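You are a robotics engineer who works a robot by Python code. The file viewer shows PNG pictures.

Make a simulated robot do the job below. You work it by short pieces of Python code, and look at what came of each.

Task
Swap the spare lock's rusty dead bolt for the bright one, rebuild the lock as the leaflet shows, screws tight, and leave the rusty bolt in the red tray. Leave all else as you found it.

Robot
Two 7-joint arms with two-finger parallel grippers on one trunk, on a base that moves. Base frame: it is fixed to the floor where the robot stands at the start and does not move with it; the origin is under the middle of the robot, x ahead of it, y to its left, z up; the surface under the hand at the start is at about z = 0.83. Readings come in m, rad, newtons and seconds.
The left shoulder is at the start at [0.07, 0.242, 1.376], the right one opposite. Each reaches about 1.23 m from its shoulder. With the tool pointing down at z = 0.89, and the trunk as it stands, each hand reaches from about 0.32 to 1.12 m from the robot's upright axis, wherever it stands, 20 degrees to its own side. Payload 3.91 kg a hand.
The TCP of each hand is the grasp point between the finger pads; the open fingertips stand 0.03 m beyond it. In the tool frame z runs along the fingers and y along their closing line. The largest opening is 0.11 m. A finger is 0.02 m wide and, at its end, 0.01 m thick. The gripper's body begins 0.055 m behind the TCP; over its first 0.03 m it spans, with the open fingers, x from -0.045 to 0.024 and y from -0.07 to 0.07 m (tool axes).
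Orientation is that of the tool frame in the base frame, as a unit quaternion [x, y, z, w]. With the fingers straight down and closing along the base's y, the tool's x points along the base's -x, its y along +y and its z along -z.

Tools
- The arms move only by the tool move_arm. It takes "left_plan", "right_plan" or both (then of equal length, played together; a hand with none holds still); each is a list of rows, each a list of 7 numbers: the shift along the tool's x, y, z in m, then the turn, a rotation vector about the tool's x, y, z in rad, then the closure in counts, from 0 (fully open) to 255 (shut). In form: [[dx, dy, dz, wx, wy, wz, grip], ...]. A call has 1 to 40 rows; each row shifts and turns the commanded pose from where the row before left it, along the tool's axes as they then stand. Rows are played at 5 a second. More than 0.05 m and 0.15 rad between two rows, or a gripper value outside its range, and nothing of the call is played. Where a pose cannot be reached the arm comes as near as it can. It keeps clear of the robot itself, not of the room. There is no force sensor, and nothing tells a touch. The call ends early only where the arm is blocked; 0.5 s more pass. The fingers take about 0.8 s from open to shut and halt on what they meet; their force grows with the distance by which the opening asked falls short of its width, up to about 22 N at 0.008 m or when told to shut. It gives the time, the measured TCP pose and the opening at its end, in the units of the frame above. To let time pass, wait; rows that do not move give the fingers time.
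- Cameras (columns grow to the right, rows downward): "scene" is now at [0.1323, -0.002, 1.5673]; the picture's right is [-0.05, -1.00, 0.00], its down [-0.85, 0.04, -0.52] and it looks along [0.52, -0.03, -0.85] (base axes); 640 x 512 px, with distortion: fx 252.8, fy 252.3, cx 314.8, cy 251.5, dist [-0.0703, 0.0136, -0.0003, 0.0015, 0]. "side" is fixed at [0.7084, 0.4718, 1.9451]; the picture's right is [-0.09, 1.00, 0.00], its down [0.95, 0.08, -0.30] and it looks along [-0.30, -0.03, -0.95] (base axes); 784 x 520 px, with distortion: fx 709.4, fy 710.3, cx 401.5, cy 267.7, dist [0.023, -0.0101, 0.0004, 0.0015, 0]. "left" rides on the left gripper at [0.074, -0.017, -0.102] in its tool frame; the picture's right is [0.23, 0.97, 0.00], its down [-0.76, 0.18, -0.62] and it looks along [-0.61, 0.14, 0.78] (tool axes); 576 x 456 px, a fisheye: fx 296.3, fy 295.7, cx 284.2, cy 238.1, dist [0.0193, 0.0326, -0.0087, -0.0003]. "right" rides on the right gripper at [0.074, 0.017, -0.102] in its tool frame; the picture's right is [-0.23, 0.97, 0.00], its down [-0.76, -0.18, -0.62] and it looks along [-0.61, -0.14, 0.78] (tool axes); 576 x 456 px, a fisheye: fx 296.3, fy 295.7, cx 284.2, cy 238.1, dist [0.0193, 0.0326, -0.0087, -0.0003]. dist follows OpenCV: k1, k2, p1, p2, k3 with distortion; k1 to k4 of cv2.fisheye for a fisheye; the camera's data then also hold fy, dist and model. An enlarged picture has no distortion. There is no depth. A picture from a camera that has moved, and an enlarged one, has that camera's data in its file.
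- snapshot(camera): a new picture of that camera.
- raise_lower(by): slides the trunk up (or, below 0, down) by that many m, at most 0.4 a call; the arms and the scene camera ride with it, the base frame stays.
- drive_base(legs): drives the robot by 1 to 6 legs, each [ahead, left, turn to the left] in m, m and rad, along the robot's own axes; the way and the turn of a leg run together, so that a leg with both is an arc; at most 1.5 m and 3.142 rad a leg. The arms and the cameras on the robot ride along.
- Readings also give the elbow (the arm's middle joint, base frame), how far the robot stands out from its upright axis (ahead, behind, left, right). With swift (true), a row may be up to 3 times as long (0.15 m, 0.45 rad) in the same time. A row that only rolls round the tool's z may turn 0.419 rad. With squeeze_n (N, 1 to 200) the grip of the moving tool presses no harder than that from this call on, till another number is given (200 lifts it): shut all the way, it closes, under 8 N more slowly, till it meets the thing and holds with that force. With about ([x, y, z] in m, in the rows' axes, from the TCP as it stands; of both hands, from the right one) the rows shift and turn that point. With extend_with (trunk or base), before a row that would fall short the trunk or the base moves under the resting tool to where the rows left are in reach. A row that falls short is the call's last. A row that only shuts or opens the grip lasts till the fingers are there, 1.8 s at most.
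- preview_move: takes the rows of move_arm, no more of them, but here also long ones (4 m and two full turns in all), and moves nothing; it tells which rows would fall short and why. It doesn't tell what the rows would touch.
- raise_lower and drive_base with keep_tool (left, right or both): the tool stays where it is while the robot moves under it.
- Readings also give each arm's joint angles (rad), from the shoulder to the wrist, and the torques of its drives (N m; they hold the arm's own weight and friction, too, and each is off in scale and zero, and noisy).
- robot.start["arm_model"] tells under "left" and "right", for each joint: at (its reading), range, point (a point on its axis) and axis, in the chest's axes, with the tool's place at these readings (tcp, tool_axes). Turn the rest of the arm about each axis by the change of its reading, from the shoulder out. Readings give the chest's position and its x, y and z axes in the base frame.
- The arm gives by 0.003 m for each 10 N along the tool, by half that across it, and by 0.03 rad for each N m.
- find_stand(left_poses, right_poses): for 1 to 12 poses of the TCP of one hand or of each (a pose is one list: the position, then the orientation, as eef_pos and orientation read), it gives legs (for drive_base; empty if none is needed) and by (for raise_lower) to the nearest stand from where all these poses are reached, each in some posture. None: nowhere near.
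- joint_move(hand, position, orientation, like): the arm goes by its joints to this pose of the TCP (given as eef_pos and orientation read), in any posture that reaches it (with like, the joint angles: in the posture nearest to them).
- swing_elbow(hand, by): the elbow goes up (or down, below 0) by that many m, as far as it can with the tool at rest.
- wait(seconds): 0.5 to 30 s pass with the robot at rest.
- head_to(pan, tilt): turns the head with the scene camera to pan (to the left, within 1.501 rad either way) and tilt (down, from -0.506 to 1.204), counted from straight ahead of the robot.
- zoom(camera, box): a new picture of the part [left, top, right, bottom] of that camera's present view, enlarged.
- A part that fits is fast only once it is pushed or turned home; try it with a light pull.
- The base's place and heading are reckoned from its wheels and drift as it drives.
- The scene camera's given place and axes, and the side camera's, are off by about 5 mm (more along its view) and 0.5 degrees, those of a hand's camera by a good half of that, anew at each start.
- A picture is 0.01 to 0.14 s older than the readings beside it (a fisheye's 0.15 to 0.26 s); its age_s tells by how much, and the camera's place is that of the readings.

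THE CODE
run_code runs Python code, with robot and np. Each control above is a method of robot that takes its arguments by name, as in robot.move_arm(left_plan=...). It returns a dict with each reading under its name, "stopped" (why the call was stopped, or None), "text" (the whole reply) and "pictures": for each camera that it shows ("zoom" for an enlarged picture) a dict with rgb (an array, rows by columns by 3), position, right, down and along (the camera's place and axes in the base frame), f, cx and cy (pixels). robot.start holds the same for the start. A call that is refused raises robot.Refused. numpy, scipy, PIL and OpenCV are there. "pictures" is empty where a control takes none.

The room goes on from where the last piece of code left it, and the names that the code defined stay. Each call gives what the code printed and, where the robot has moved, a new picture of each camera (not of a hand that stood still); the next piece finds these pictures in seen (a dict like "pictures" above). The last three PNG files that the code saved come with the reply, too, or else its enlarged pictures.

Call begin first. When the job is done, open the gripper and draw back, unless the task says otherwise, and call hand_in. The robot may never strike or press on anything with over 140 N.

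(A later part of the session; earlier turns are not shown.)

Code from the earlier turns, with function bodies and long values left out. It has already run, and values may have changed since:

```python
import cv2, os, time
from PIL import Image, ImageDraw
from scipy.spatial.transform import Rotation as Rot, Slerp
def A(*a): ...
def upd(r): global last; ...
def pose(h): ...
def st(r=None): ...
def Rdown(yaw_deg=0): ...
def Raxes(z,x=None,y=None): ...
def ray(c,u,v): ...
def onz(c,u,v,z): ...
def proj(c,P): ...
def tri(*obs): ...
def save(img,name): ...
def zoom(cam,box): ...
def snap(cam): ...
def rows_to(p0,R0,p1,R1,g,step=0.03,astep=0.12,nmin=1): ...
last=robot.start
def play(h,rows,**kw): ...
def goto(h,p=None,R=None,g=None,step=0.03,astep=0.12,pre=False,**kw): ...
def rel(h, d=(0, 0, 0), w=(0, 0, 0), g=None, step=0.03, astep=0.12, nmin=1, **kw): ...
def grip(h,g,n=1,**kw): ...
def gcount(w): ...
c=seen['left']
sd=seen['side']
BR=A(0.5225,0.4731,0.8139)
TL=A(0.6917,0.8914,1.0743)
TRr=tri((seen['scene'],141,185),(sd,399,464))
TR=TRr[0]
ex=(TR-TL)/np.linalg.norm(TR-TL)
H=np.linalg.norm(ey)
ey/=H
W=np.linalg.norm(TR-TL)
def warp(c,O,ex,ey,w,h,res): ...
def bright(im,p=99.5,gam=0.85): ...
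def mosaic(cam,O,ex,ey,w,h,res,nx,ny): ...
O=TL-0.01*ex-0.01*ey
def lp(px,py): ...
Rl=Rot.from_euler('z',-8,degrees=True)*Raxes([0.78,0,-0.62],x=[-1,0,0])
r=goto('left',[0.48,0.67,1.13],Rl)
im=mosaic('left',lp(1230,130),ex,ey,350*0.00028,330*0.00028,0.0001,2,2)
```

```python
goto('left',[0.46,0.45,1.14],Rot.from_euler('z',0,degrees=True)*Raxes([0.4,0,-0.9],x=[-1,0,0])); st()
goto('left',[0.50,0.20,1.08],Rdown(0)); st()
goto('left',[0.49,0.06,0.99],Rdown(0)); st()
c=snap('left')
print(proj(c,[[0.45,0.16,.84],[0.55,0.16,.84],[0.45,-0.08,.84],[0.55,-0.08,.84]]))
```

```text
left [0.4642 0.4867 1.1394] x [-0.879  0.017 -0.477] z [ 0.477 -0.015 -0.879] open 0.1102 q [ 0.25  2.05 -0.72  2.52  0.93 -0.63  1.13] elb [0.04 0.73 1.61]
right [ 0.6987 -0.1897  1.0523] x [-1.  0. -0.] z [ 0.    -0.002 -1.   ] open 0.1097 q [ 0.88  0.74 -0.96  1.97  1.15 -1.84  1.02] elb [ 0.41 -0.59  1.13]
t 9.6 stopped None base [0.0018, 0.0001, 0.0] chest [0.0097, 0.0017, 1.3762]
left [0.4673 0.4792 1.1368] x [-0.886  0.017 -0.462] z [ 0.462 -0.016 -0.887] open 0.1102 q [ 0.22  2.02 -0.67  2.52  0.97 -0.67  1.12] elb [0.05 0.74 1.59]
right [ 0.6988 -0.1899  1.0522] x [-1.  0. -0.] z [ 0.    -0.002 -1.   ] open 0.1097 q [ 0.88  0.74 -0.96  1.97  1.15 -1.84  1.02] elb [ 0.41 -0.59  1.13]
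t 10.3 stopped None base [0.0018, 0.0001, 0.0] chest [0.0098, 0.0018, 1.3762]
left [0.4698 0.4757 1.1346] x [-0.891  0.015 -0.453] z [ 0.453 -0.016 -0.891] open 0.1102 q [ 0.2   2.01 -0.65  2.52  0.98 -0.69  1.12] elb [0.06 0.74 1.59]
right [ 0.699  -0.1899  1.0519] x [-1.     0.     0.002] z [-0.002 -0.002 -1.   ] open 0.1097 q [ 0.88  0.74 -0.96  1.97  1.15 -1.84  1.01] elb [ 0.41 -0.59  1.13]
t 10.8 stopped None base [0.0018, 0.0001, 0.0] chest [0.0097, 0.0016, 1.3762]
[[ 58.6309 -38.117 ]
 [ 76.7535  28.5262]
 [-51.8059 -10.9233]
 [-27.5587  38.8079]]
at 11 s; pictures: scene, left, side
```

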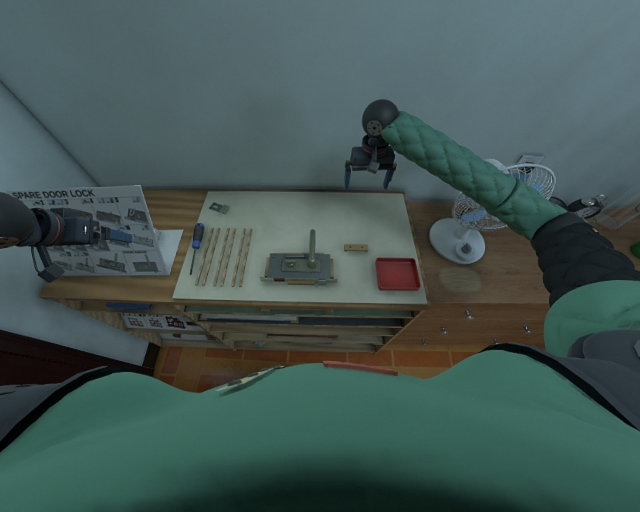

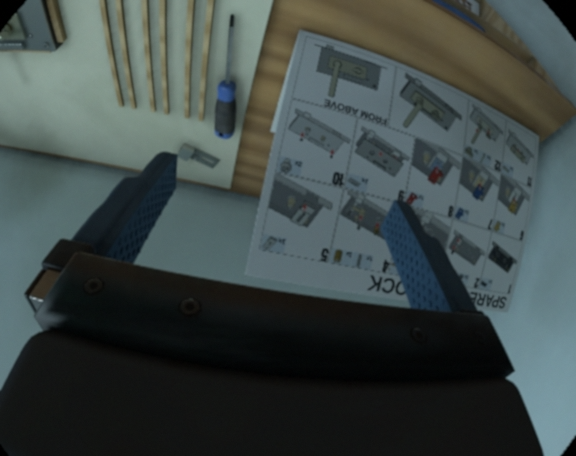

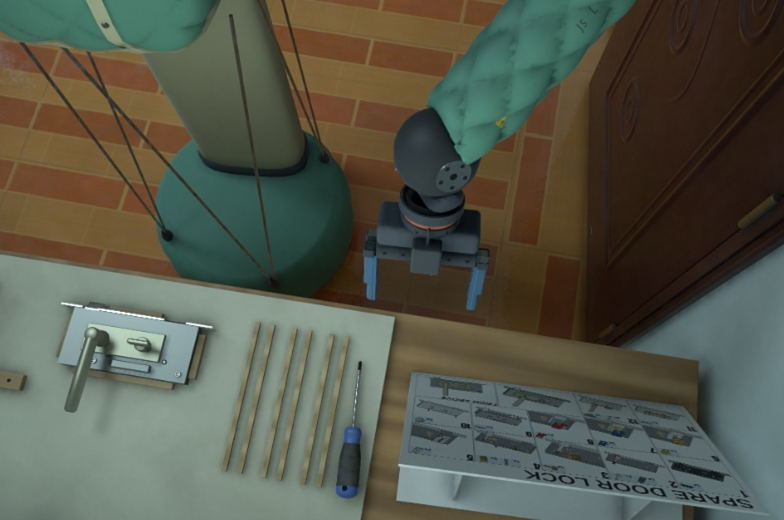

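```python
print(last['text'])
LIB3=r'''
class Short(Exception): pass
def play(h,rows,**kw):
    r=None
    for i in range(0,len(rows),40):
        r=upd(robot.move_arm(**{h+'_plan':rows[i:i+40]},**kw))
        extra=[l for l in r['text'].split('\n') if not any(l.startswith(k) for k in ('time:','left_','right_','trunk travel','robot x','stands out','chest','head pan'))]
        if extra: print('NOTE',extra)
        if r['stopped'] or any('short' in l for l in extra):
            st(); raise Short(str(r['stopped'])+str(extra))
    return r
'''
open('lib3.py','w').write(LIB3); exec(LIB3)
goto('left',[0.56,0.40,1.10],Rdown(0),pre=True)
goto('left',[0.56,0.40,1.10],Rdown(0)); st()
goto('left',[0.56,0.10,1.02],Rdown(0),pre=True)
```

```text
time: 10.8
left_eef_pos: [0.4698, 0.4757, 1.1346]
left_orientation: [0.009, 0.972, -0.006, 0.233]
left_opening: 0.1102
left_joint angles: [0.204, 2.012, -0.651, 2.522, 0.981, -0.686, 1.119]
left_joint torques: [7.53, 34.51, 13.4, 1.77, -0.58, 0.2, 0.09]
left_elbow: [0.056, 0.7426, 1.5883]
left hand out of reach, approached as far as the arm can: row 1 (row 1: joint 4 at its end (1 is at the shoulder); short by 0.025 m and 0.017 rad)
right_eef_pos: [0.699, -0.1899, 1.0519]
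right_orientation: [0.0, 1.0, -0.001, -0.001]
right_opening: 0.1097
right_joint angles: [0.885, 0.744, -0.96, 1.97, 1.147, -1.84, 1.014]
right_joint torques: [34.94, 8.3, 17.44, 8.31, 0.29, -0.64, -0.74]
right_elbow: [0.4087, -0.5892, 1.1298]
left joints allow a turn about the tool's z of: [5.411, -2.094]
trunk travel left (down, up): [-0.821, 0.119]
robot x, y, heading: [0.0018, 0.0001, 0.0]
stands out: [0.762, 0.27, 0.841, 0.68]
chest position: [0.0097, 0.0016, 1.3762]
chest axes: [[1.0, 0.0001, -0.0067], [-0.0001, 1.0, -0.0018], [0.0067, 0.0018, 1.0]]
head pan, tilt: [-0.052, 1.012]
every row is in reach
NOTE ["left joints allow a turn about the tool's z of: [3.84, -2.094]"]
left [0.5612 0.3971 1.0996] x [-1.     0.004  0.002] z [-0.002 -0.004 -1.   ] open 0.1102 q [-0.7   2.06  0.33  2.26  1.6  -1.    0.93] elb [0.27 0.71 1.56]
right [ 0.6988 -0.1902  1.0514] x [-1.     0.     0.002] z [-0.002 -0.002 -1.   ] open 0.1097 q [ 0.88  0.74 -0.96  1.98  1.14 -1.84  1.02] elb [ 0.41 -0.59  1.13]
t 13.2 stopped None base [0.0018, 0.0001, 0.0] chest [0.0117, 0.0013, 1.3777]
left hand would fall short: row 10, 11 (row 10: joint 1, 2 at its end (1 is at the shoulder); short by 0.007 m and 0.0 rad; another posture of the arm reaches the last pose; with extend_with the robot looks for a place from which the rows are in reach)
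at 13 s; pictures: scene, left, side
```

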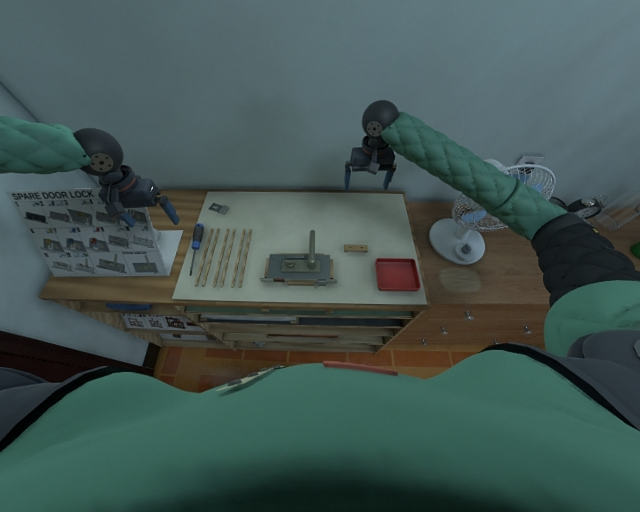

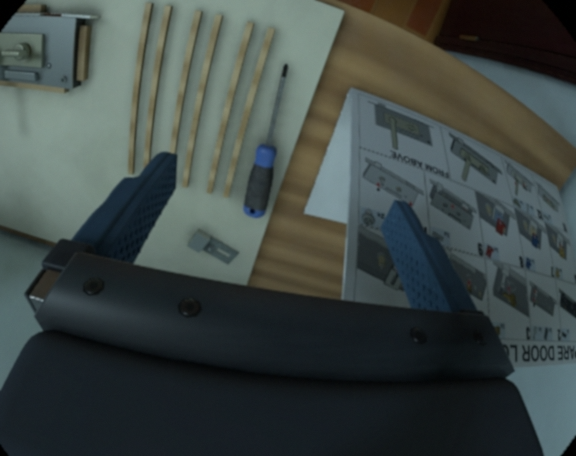

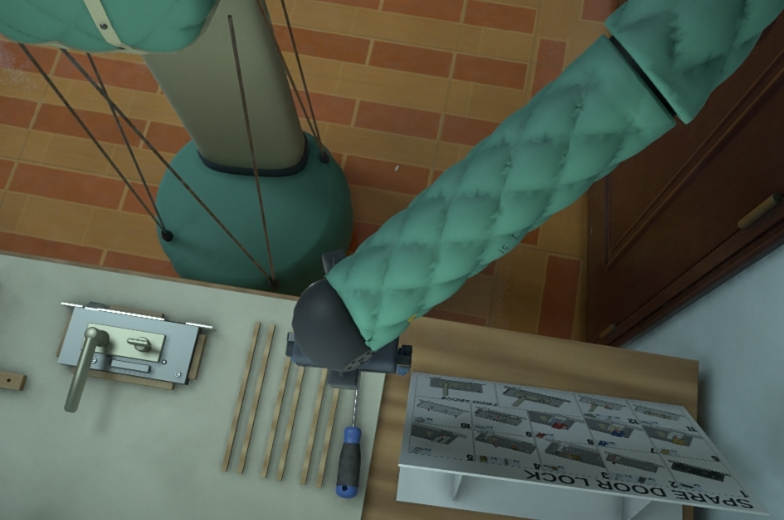

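```python
LIB3=r'''
class Short(Exception): pass
def play(h,rows,**kw):
    r=None
    for i in range(0,len(rows),40):
        r=upd(robot.move_arm(**{h+'_plan':rows[i:i+40]},**kw))
        extra=[l for l in r['text'].split('\n') if not any(l.startswith(k) for k in ('time:','left_','right_','trunk travel','robot x','stands out','chest','head pan','left joints allow','right joints allow'))]
        if extra: print('NOTE',extra)
        if r['stopped'] or any('short' in l for l in extra):
            st(); raise Short(str(r['stopped'])+str(extra))
    return r
def s1(h):
    p,R=pose(h); M=R.as_matrix()
    print(h,p,'x',M[:,0].round(3),'z',M[:,2].round(3),'open',last[h+'_opening'],'q',np.array(last[h+'_joint angles']).round(2),'elb',np.array(last[h+'_elbow']).round(2),'t',last['time'])
'''
open('lib3.py','w').write(LIB3); exec(LIB3)
r=upd(robot.swing_elbow(hand='left',by=-0.3)); s1('left')
goto('left',[0.52,0.10,1.02],Rdown(0),pre=True)
goto('left',[0.52,0.10,1.02],Rdown(0)); s1('left')
goto('left',[0.49,0.05,0.99],Rdown(0)); s1('left')
```

```text
left [0.5606 0.3975 1.1004] x [-1.     0.002  0.002] z [-0.002 -0.004 -1.   ] open 0.1102 q [-1.1   1.83  0.87  2.26  1.5  -1.3   0.92] elb [0.23 0.76 1.43] t 15.0
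left hand would fall short: row 10, 11 (row 10: joint 1, 2 at its end (1 is at the shoulder); short by 0.006 m and 0.0 rad; another posture of the arm reaches the last pose; with extend_with the robot looks for a place from which the rows are in reach)
NOTE ['left hand out of reach, approached as far as the arm can: row 10 (row 10: joint 1, 2 at its end (1 is at the shoulder); short by 0.005 m and 0.0 rad)']
left [0.5224 0.1322 1.0273] x [-1.     0.002 -0.006] z [ 0.006  0.002 -1.   ] open 0.1102 q [-1.15  2.55  0.72  2.33  1.39 -0.9   1.66] elb [0.51 0.52 1.54]
right [ 0.6997 -0.1923  1.0516] x [-1.  0.  0.] z [ 0.  0. -1.] open 0.1097 q [ 0.88  0.74 -0.96  1.98  1.15 -1.84  1.02] elb [ 0.41 -0.59  1.13]
t 18.1 stopped None base [0.0018, 0.0001, 0.0] chest [0.0127, -0.0014, 1.3749]
Traceback (most recent call last):
  File "code11", line 19, in <module>
    goto('left',[0.52,0.10,1.02],Rdown(0)); s1('left')
    ~~~~^^^^^^^^^^^^^^^^^^^^^^^^^^^^^^^^^^
Short: None['left hand out of reach, approached as far as the arm can: row 10 (row 10: joint 1, 2 at its end (1 is at the shoulder); short by 0.005 m and 0.0 rad)']
at 18 s; pictures: scene, left, side
```

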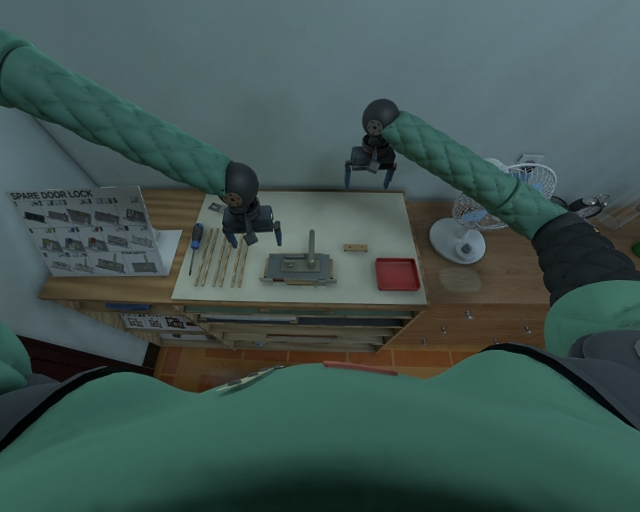

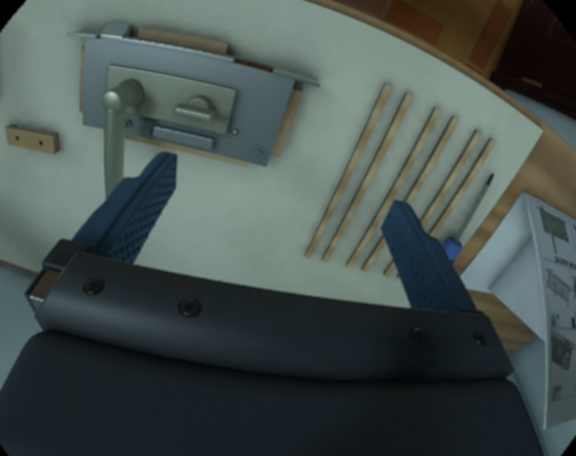

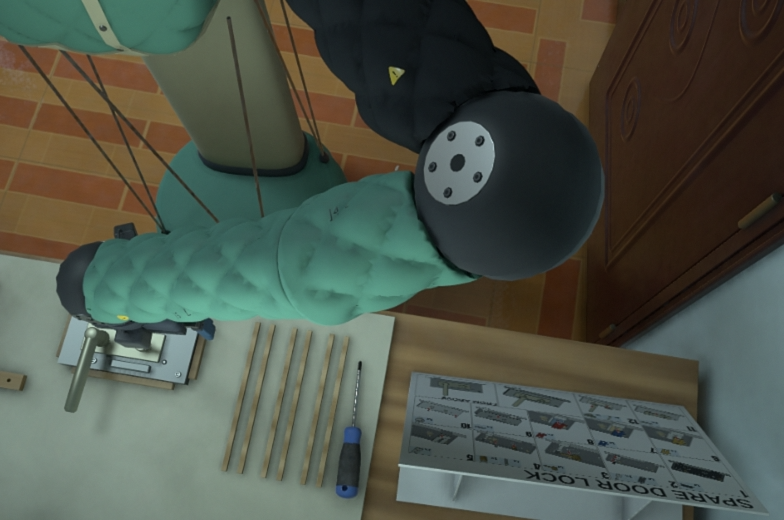

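```python
LIB4=r'''
from scipy.optimize import least_squares
AM=robot.start['arm_model']
def fk(h,q,full=False):
    m=AM[h]; Rm=np.eye(3); t=np.zeros(3); pts=[]
    for i in range(7):
        a=np.array(m['axis'][i]); p=np.array(m['point'][i])
        pts.append(Rm@p+t)
        Ri=Rot.from_rotvec(a/np.linalg.norm(a)*(q[i]-m['at'][i])).as_matrix()
        t=t+Rm@(p-Ri@p); Rm=Rm@Ri
    C=np.array(last['chest axes']).T; cp=np.array(last['chest position'])
    P=cp+C@(Rm@np.array(m['tcp'])+t); R=Rot.from_matrix(C@Rm@np.array(m['tool_axes']).T)
    if full: return P,R,[cp+C@x for x in pts]
    return P,R
def ik(h,p,R,q0,w=0.01):
    lo,hi=np.array(AM[h]['range']).T
    q0=np.clip(q0,lo+1e-3,hi-1e-3)
    def f(q):
        P,RR=fk(h,q); return np.r_[(P-p)*10,(R.inv()*RR).as_rotvec()*3,w*(q-q0)]
    s=least_squares(f,q0,bounds=(lo,hi)); return s.x,np.linalg.norm(s.fun[:6])
'''
open('lib4.py','w').write(LIB4); exec(LIB4)
q=np.array(last['left_joint angles']); print(fk('left',q)[0],pose('left')[0])
q1,e=ik('left',A(0.54,0.15,1.08),Rdown(0),A(0.6,0.9,-0.7,2.3,1.2,-1.7,1.3)); print(q1,e)
for s in np.linspace(0,1,9):
    P,R,pts=fk('left',q*(1-s)+q1*s,True); print(P,pts[3],pts[5])
```

```text
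[0.5154 0.131  1.0333] [0.5224 0.1322 1.0273]
[ 0.7516  0.7446 -0.8913  2.314   1.1595 -1.9753  1.2794] 1.7304812439726194e-05
[0.5154 0.131  1.0333] [0.5072 0.5196 1.5386] [0.5126 0.1307 1.2233]
[0.5621 0.2906 1.0852] [0.3968 0.6203 1.5852] [0.5401 0.2577 1.2711]
[0.5526 0.417  1.1193] [0.2775 0.7001 1.5753] [0.5302 0.3661 1.301 ]
[0.5176 0.4914 1.1178] [0.1764 0.7541 1.5112] [0.5042 0.4399 1.3002]
[0.4885 0.5059 1.0869] [0.1165 0.7789 1.4076] [0.4854 0.4683 1.2731]
[0.4832 0.4642 1.049 ] [0.1113 0.7731 1.288 ] [0.4878 0.4469 1.2382]
[0.5005 0.3789 1.0284] [0.1619 0.7369 1.1798] [0.5098 0.379  1.2182]
[0.5254 0.2679 1.0391] [0.2566 0.673  1.1075] [0.5349 0.2749 1.2288]
[0.54 0.15 1.08] [0.3739 0.5854 1.0872] [0.54   0.1499 1.27  ]
at 18 s; pictures: none, as the robot has not moved
```

```python
goto('left',[0.53,0.33,1.10],Rdown(0)); s1('left')
q=np.array(last['left_joint angles'])
q1,e=ik('left',A(0.53,0.28,1.08),Rdown(0),A(0.4,1.1,-0.5,2.3,1.2,-1.7,1.0)); print(q1,e)
for s in np.linspace(0,1,9):
    P,R,pts=fk('left',q*(1-s)+q1*s,True); print(P,pts[3],pts[5])
r=upd(robot.joint_move(hand='left',position=[0.53,0.28,1.08],orientation=[0,1,0,0],like=list(map(float,q1)))); s1('left'); print(r['stopped'])
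goto('left',[0.49,0.05,0.99],Rdown(0),pre=True)
```

```text
left [0.5297 0.3321 1.1006] x [-1.     0.002  0.002] z [-0.002 -0.006 -1.   ] open 0.1102 q [-0.81  2.1   0.48  2.36  1.54 -1.03  1.12] elb [0.3  0.7  1.55] t 20.9
[ 0.5371  0.9621 -0.6287  2.3457  1.1867 -1.9207  1.0486] 1.832428536364018e-05
[0.5221 0.3304 1.1059] [0.301  0.7017 1.5503] [0.5214 0.3311 1.2959]
[0.514  0.3982 1.1182] [0.2271 0.7392 1.5276] [0.5091 0.3886 1.3079]
[0.4985 0.4437 1.1181] [0.1656 0.7655 1.4825] [0.4938 0.4303 1.3076]
[0.4842 0.4653 1.107 ] [0.1231 0.7801 1.4201] [0.4817 0.4533 1.2966]
[0.4769 0.4632 1.0899] [0.104  0.7824 1.3474] [0.4775 0.456  1.2798]
[0.4797 0.4396 1.0732] [0.1103 0.7725 1.2724] [0.4831 0.4384 1.2632]
[0.4919 0.3981 1.0633] [0.1416 0.7506 1.2033] [0.4968 0.4013 1.2532]
[0.5102 0.3433 1.0648] [0.1946 0.7172 1.1478] [0.5146 0.3474 1.2548]
[0.53 0.28 1.08] [0.2639 0.6734 1.1119] [0.53   0.2799 1.27  ]
left [0.5301 0.2811 1.0798] x [-1.    -0.004  0.   ] z [ 0.    -0.004 -1.   ] open 0.1102 q [ 0.56  1.   -0.66  2.37  1.21 -1.89  1.08] elb [0.26 0.68 1.13] t 27.4
None
every row is in reach
at 27 s; pictures: scene, left, side
```

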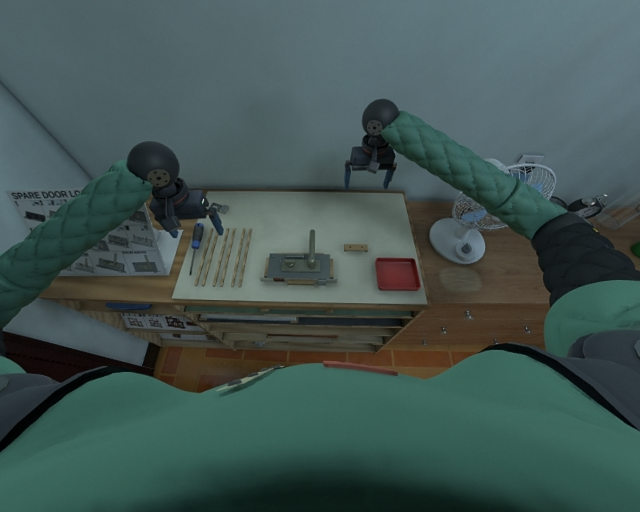

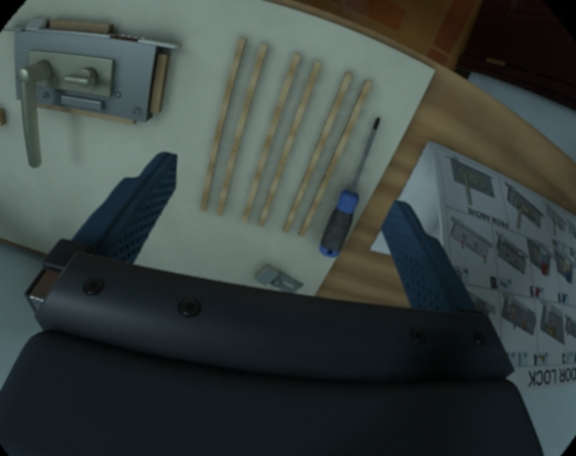

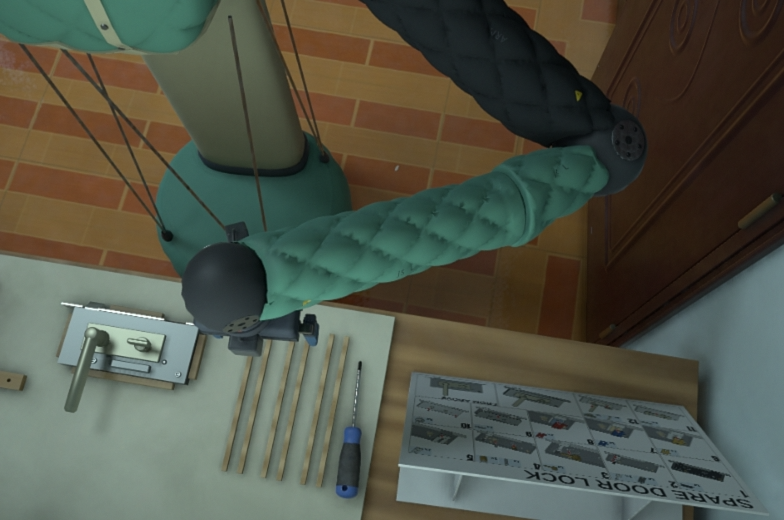

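```python
LIB5=r'''
def warp(c,O,ex,ey,w,h,res):
    us,vs=np.meshgrid(np.arange(int(round(w/res)))*res,np.arange(int(round(h/res)))*res)
    P=O+us[...,None]*ex+vs[...,None]*ey
    uv=proj(c,P.reshape(-1,3)).reshape(*us.shape,2).astype(np.float32)
    im=cv2.remap(c['rgb'],uv[...,0],uv[...,1],cv2.INTER_CUBIC)
    hh,ww=c['rgb'].shape[:2]
    m=(uv[...,0]>1)&(uv[...,0]<ww-2)&(uv[...,1]>1)&(uv[...,1]<hh-2)
    return im,m
def bright(im,p=99.5,gam=0.85):
    f=im.astype(float); f=np.clip(f/max(np.percentile(f,p),1),0,1)**gam
    return (f*255).astype(np.uint8)
def zoomat(cam,P,rad,c=None):
    # enlarged picture round the 3D point P, about rad metres to each side
    c=c or snap(cam); hh,ww=c['rgb'].shape[:2]
    P=np.array(P,float); v=P-c['position']; v/=np.linalg.norm(v)
    a=np.cross(c['down'],v); a/=np.linalg.norm(a); b=np.cross(v,a)
    uv=proj(c,[P+rad*(a*i+b*j) for i,j in ((1,0),(-1,0),(0,1),(0,-1))])
    lo=np.clip(uv.min(0),0,[ww-12,hh-12]); hi=np.clip(uv.max(0),12,[ww,hh])
    return zoom(cam,[*lo,*hi])
def grid(im,x1,y1,res,stepm=0.01,col=(255,255,0)):
    # top view: up = +x, left = +y ; x1,y1 are the coordinates of pixel (0,0)
    I=Image.fromarray(im).convert('RGB'); d=ImageDraw.Draw(I,'RGBA'); H,W=im.shape[:2]
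    for k in range(int(np.ceil((x1-H*res)/stepm)),int(np.floor(x1/stepm))+1):
        v=(x1-k*stepm)/res; d.line([(0,v),(W,v)],fill=col+(60,)); d.text((1,v-10),'%.0f'%(k*stepm*1000),fill=col+(255,))
    for k in range(int(np.ceil((y1-W*res)/stepm)),int(np.floor(y1/stepm))+1):
        u=(y1-k*stepm)/res; d.line([(u,0),(u,H)],fill=col+(60,)); d.text((u+2,1),'%.0f'%(k*stepm*1000),fill=col+(255,))
    return np.array(I)
def top(cs,xr,yr,z,res,g=0.01):
    if isinstance(cs,dict): cs=[cs]
    out=None
    for c in cs:
        im,m=warp(c,A(xr[1],yr[1],z),A(0,-1,0),A(-1,0,0),yr[1]-yr[0],xr[1]-xr[0],res)
        if out is None: out=np.zeros_like(im)
        out[m]=im[m]
    out=bright(out)
    return grid(out,xr[1],yr[1],res,g) if g else out
def tiles(cam,xr,yr,z,nx,ny):
    c=snap(cam); hh,ww=c['rgb'].shape[:2]; out=[]
    for i in range(nx):
        for j in range(ny):
            cs=[[xr[0]+(xr[1]-xr[0])*(i+a)/nx,yr[0]+(yr[1]-yr[0])*(j+b)/ny,z] for a in (0,.5,1) for b in (0,.5,1)]
            uv=proj(c,cs); lo=np.clip(uv.min(0)-3,0,[ww-12,hh-12]); hi=np.clip(uv.max(0)+3,12,[ww,hh])
            out.append(zoom(cam,[*lo,*hi]))
    return out
'''
open('lib5.py','w').write(LIB5); exec(LIB5)
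goto('left',[0.51,0.04,0.99],Rdown(0)); s1('left')
V={}
V['a']=tiles('left',(0.42,0.58),(-0.09,0.19),0.85,2,3)
save(top(V['a'],(0.42,0.58),(-0.09,0.19),0.85,0.0002),'a.png')
```

```text
left [0.5092 0.0379 0.9901] x [-1.     0.006  0.   ] z [ 0.     0.004 -1.   ] open 0.1102 q [ 0.88  0.62 -1.29  2.26  1.04 -1.8   1.5 ] elb [0.43 0.53 1.09] t 30.4
at 30 s; pictures: scene, left, side, a.png
```

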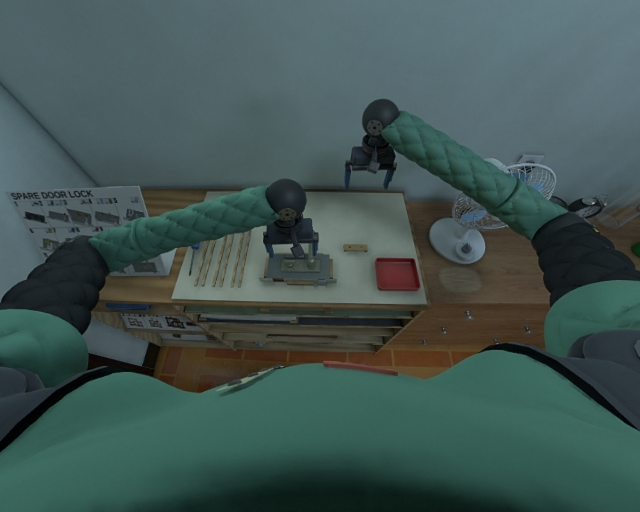

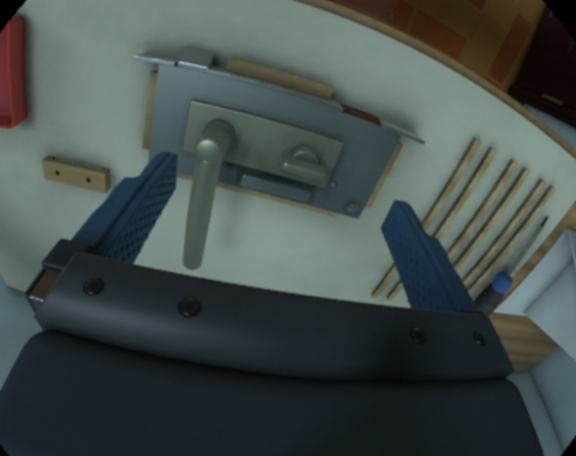

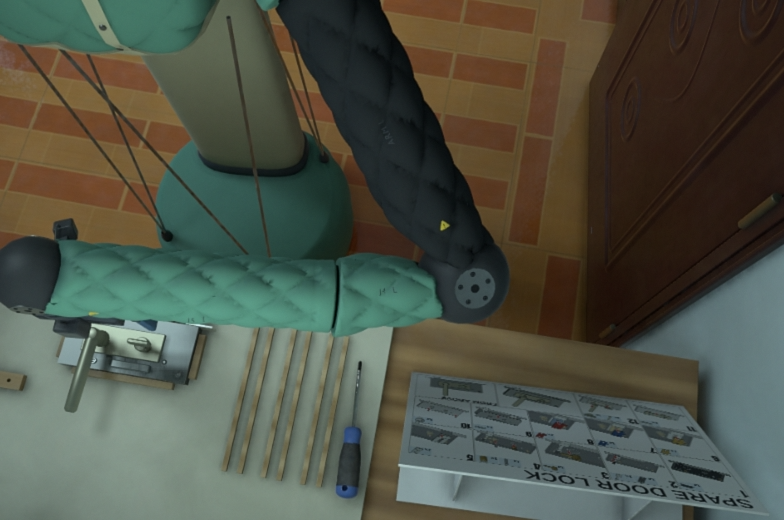

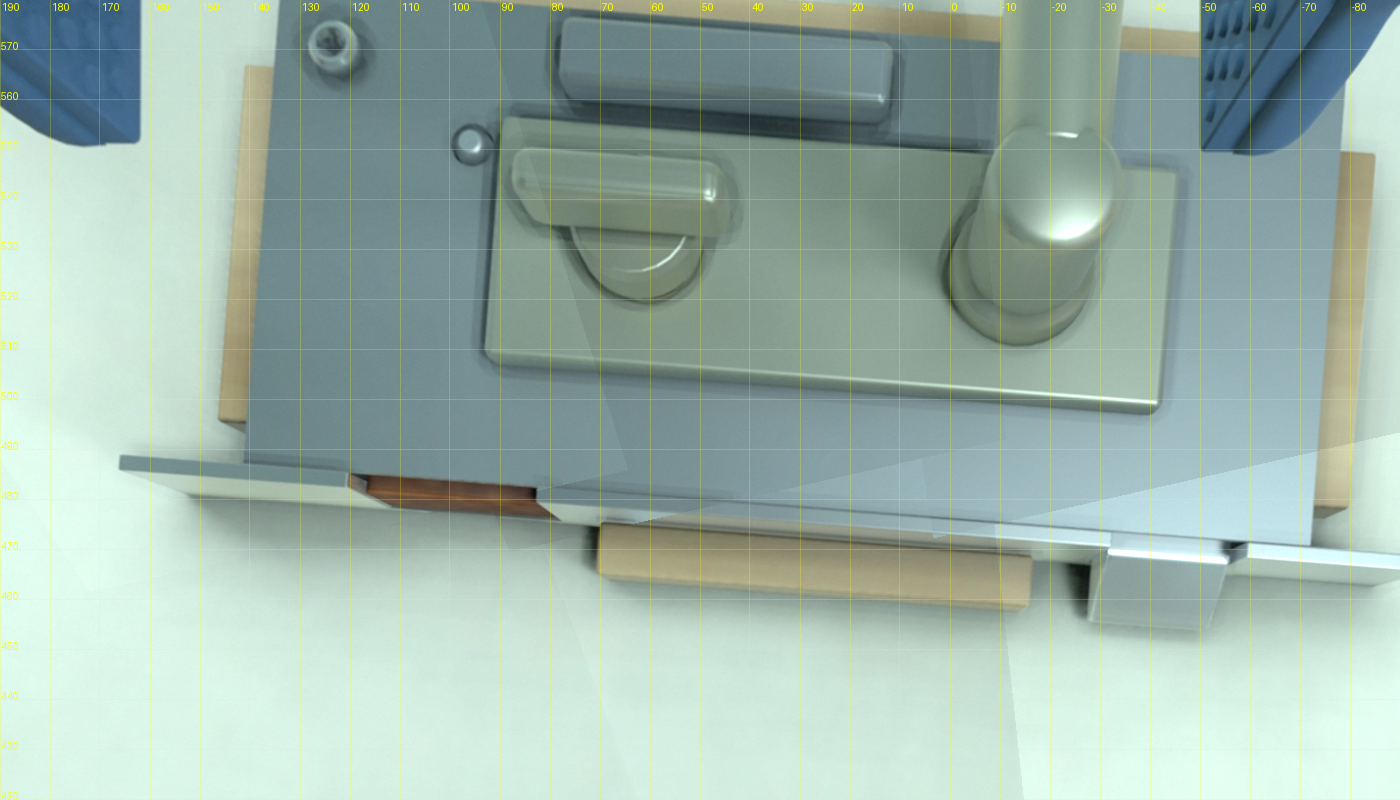

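```python
VIEWS=[]
def rec(h,tag,rois):
    c=snap(h); p,R=pose(h)
    d={'h':h,'tag':tag,'p':p,'R':R,'c':c,'z':{}}
    for k,(P,rad) in rois.items():
        uv=proj(c,P)
        if 15<uv[0]<560 and 15<uv[1]<330: d['z'][k]=zoomat(h,P,rad,c)
    VIEWS.append(d); return d
ROI={'blk':(A(0.575,-0.15,0.84),0.045),'scr':(A(0.562,0.11,0.85),0.035),'latch':(A(0.48,-0.055,0.85),0.04)}
goto('left',[0.55,0.14,0.97],Rdown(0)); rec('left','l0',ROI)
goto('right',[0.58,-0.15,0.97],Rdown(0)); s1('right'); d=rec('right','r0',ROI)
save(top(d['z']['blk'],(0.545,0.605),(-0.20,-0.10),0.84,0.0001),'a.png')
save(top(VIEWS[0]['z']['scr'],(0.535,0.595),(0.07,0.15),0.85,0.0001),'b.png')
c=d['c']; p,R=pose('right'); print(R.inv().apply(c['position']-p), R.inv().apply(np.array([c['right'],c['down'],c['along']])))
```

```text
right [ 0.5792 -0.1508  0.9705] x [-1.  0. -0.] z [ 0.    -0.002 -1.   ] open 0.1097 q [ 0.77  0.78 -1.1   2.17  1.03 -1.75  1.2 ] elb [ 0.36 -0.6   1.1 ] t 34.6
[ 0.073   0.0183 -0.1033] [[-0.2272  0.9738 -0.0004]
 [-0.763  -0.1782 -0.6214]
 [-0.6052 -0.1408  0.7835]]
at 35 s; pictures: scene, right, left, side, a.png, b.png
```

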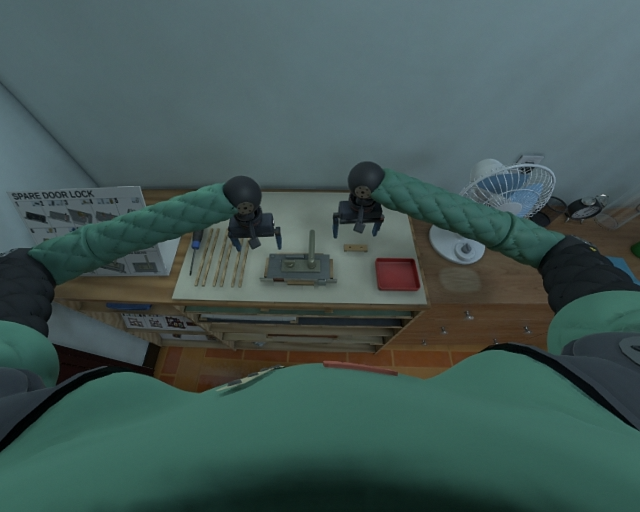

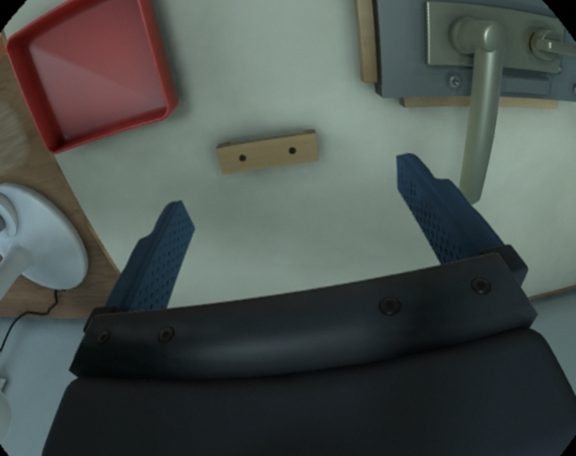

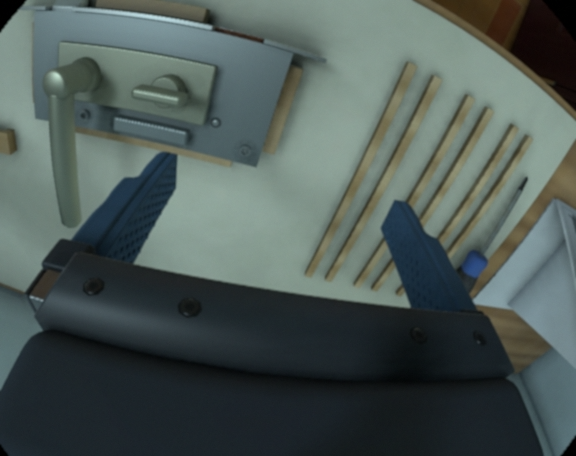

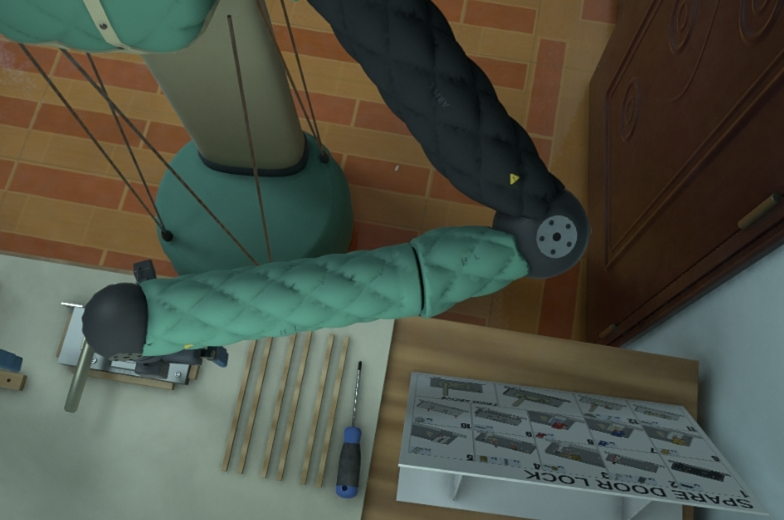

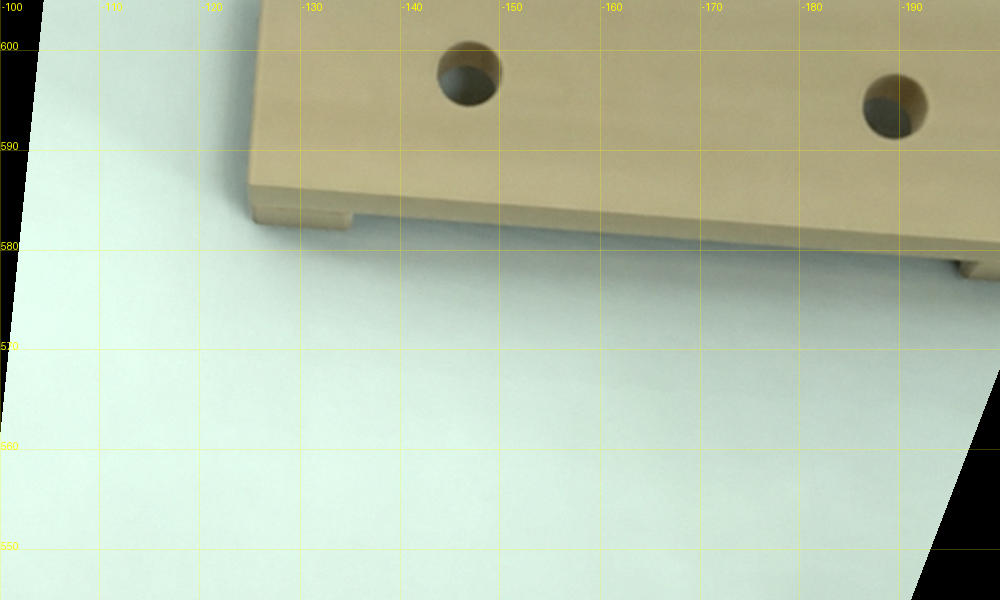

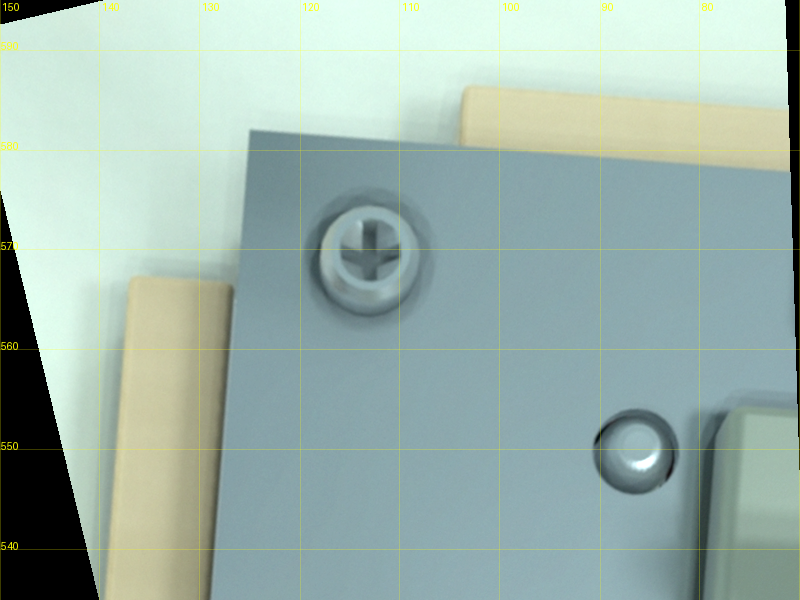

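```python
z1=zoom('scene',[420,130,600,274]); 
r=upd(robot.raise_lower(by=0.10)); st()
z2=zoom('scene',[410,110,590,254])
save(np.hstack([bright(z1['rgb']),bright(z2['rgb'])]),'a.png')
```

```text
left [0.5496 0.1399 1.0698] x [-1.    -0.004  0.002] z [-0.002  0.004 -1.   ] open 0.1102 q [ 0.87  0.82 -1.26  2.23  1.07 -1.68  1.31] elb [0.38 0.61 1.23]
right [ 0.5802 -0.15    1.07  ] x [-1.  0. -0.] z [ 0.    -0.002 -1.   ] open 0.1097 q [ 0.78  0.78 -1.11  2.17  1.04 -1.74  1.21] elb [ 0.37 -0.6   1.2 ]
t 36.4 stopped None base [0.0018, 0.0001, 0.0] chest [0.012, -0.0004, 1.474]
at 36 s; pictures: scene, right, left, side, a.png
```

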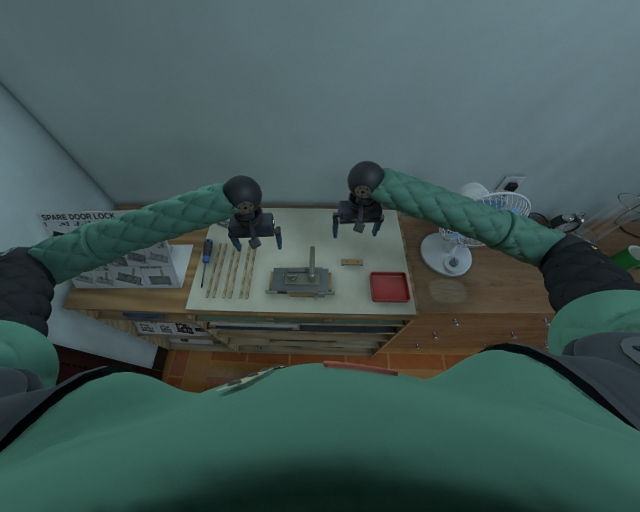

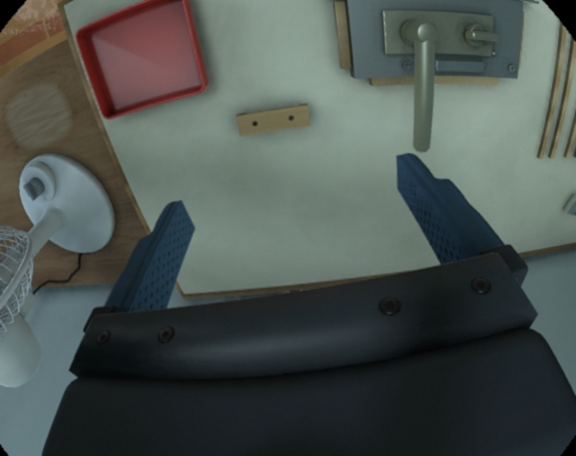

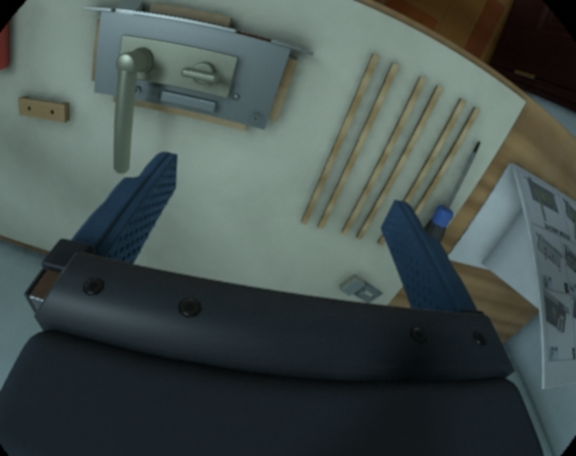

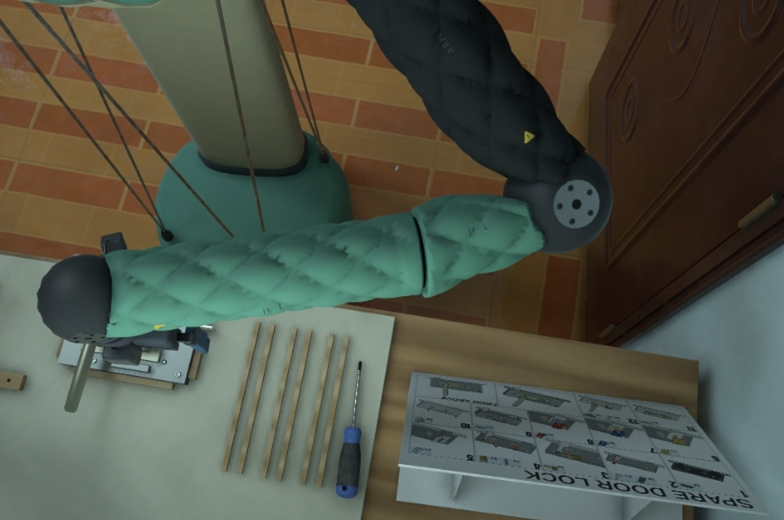

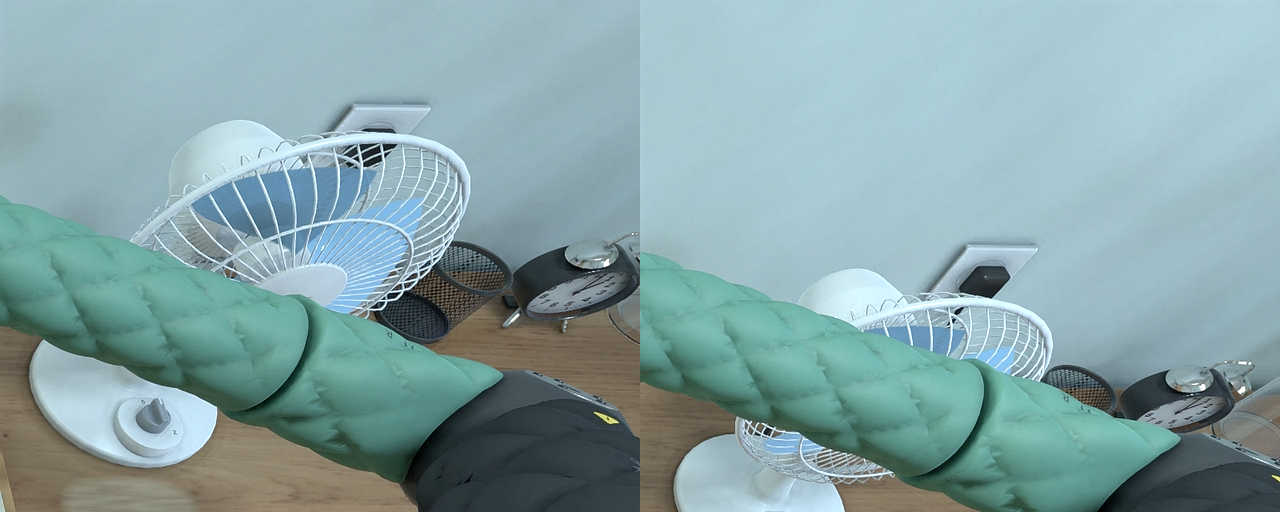

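```python
print('fan motor top',tri((z1,238,121),(z2,850-640,269)))
print('rim right',tri((z1,470,185),(z2,1052-640,345)))
print('rim top',tri((z1,390,133),(z2,975-640,297)))
print('motor',tri((z2,845-640,310),(seen['right'],15,360)))
print('knob',tri((z1,155,410),(seen['right'],35,188)))
print('base',tri((z1,30,385),(z2,675-640,487)))
print('socket',tri((z1,353,104),(z2,968-640,245)))
print('holes',tri((VIEWS[1]['c'],292,151),(seen['right'],291,118),(seen['left'],54,113)))
```

```text
fan motor top (array([ 0.734 , -0.5668,  1.0849]), array([0.0017, 0.0017]))
rim right (array([ 0.5752, -0.6453,  1.1442]), array([0.0021, 0.0021]))
rim top (array([ 0.6091, -0.5786,  1.169 ]), array([0.0003, 0.0003]))
motor (array([ 0.7188, -0.5701,  1.0518]), array([0.0069, 0.0069]))
knob (array([ 0.5778, -0.5666,  0.8308]), array([0.0001, 0.0001]))
base (array([ 0.772 , -0.574 ,  0.5992]), array([0.0033, 0.0033]))
socket (array([ 0.8443, -0.7912,  1.0114]), array([0.0011, 0.0011]))
holes (array([ 0.5941, -0.1462,  0.8502]), array([0.0006, 0.0007, 0.0009]))
at 36 s; pictures: none, as the robot has not moved
```

```python
LIB6=r'''
FAN=A(0.62,-0.57,1.05)
def clear(h):
    p,R=pose(h); w=p-0.19*R.apply([0,0,1]); e=np.array(last[h+'_elbow'])
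    P=e+np.linspace(0,1,21)[:,None]*(w-e)
    if h=='right': return float(np.linalg.norm(P-FAN,axis=1).min()-0.13-0.06)
    Q=P-TL; a=np.clip(Q@ex,0,0.43); b=np.clip(Q@ey,0,0.31)
    return float(np.linalg.norm(Q-a[:,None]*ex-b[:,None]*ey,axis=1).min()-0.07)
def s1(h):
    p,R=pose(h); M=R.as_matrix()
    print(h,p,'x',M[:,0].round(3),'z',M[:,2].round(3),'open',last[h+'_opening'],'q',np.array(last[h+'_joint angles']).round(2),'elb',np.array(last[h+'_elbow']).round(2),'clr %.2f'%clear(h),'t',last['time'])
def Rt(yaw=0,pitch=0,roll=0):
    # pitch>0: fingers lean toward the tool's -x side (away from the camera); roll about the tool's x
    return Rdown(yaw)*Rot.from_euler('y',-pitch,degrees=True)*Rot.from_euler('x',roll,degrees=True)
'''
open('lib6.py','w').write(LIB6); exec(LIB6)
VIEWS=[]
B=A(0.593,-0.167,0.85)
ROI={'blk':(B,0.04)}
goto('left',[0.53,0.26,1.05],Rdown(0))
for i,(yaw,pit,rol,dist,off) in enumerate([(0,0,0,0.11,0),(0,0,0,0.2,-0.02),(0,20,0,0.12,0),(0,-15,0,0.12,0.02),(45,0,0,0.11,0),(45,10,15,0.13,0),(90,0,0,0.11,0),(90,15,0,0.15,0),(135,0,0,0.12,0),(60,0,-15,0.12,0),(0,0,0,0.11,0.04),(-40,0,0,0.11,0),(-40,10,-15,0.14,0),(0,0,0,0.09,0)]):
    R=Rt(yaw,pit,rol); p=B-R.apply([off,0,dist])
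    try: goto('right',p,R)
    except Short as e: print('short',i)
    s1('right'); d=rec('right','r%d'%i,ROI)
    p,R=pose('right'); c=d['c']; print('   cam in tool',R.inv().apply(c['position']-p), R.inv().apply(c['along']))
    if clear('right')<0.04: print('near fan'); break
ims=[top(d['z']['blk'],(0.575,0.61),(-0.20,-0.135),0.85,0.0002) for d in VIEWS if 'blk' in d['z']]
while len(ims)%4: ims.append(ims[0]*0)
save(np.vstack([np.hstack(ims[i:i+4]) for i in range(0,len(ims),4)]),'a.png')
```

```text
right [ 0.5937 -0.1677  0.96  ] x [-1.  0. -0.] z [ 0.    -0.002 -1.   ] open 0.1097 q [ 0.69  0.79 -1.17  2.03  0.92 -1.58  1.11] elb [ 0.34 -0.6   1.17] clr 0.06 t 39.7
   cam in tool [ 0.0743  0.016  -0.1038] [-0.6065 -0.1411  0.7825]
right [ 0.5712 -0.1663  1.0491] x [-1.  0.  0.] z [ 0.     0.006 -1.   ] open 0.1097 q [ 0.74  0.82 -1.1   2.18  1.02 -1.7   1.18] elb [ 0.35 -0.62  1.2 ] clr 0.08 t 40.9
   cam in tool [ 0.0728  0.018  -0.1042] [-0.6059 -0.1407  0.783 ]
right [ 0.5525 -0.1687  0.9646] x [-0.941 -0.    -0.339] z [ 0.339 -0.002 -0.941] open 0.1097 q [ 0.59  0.86 -1.22  2.22  0.5  -1.46  1.25] elb [ 0.29 -0.63  1.17] clr 0.11 t 42.4
   cam in tool [ 0.0728  0.0169 -0.1019] [-0.6073 -0.144   0.7812]
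right [ 0.6438 -0.1663  0.9612] x [-0.965 -0.001  0.264] z [-0.264  0.006 -0.965] open 0.1097 q [ 0.76  0.7  -1.14  1.82  1.18 -1.71  1.  ] elb [ 0.38 -0.57  1.17] clr 0.03 t 44.1
   cam in tool [ 0.0727  0.0185 -0.1011] [-0.6092 -0.1438  0.7799]
near fan
at 44 s; pictures: scene, right, left, side, a.png
```

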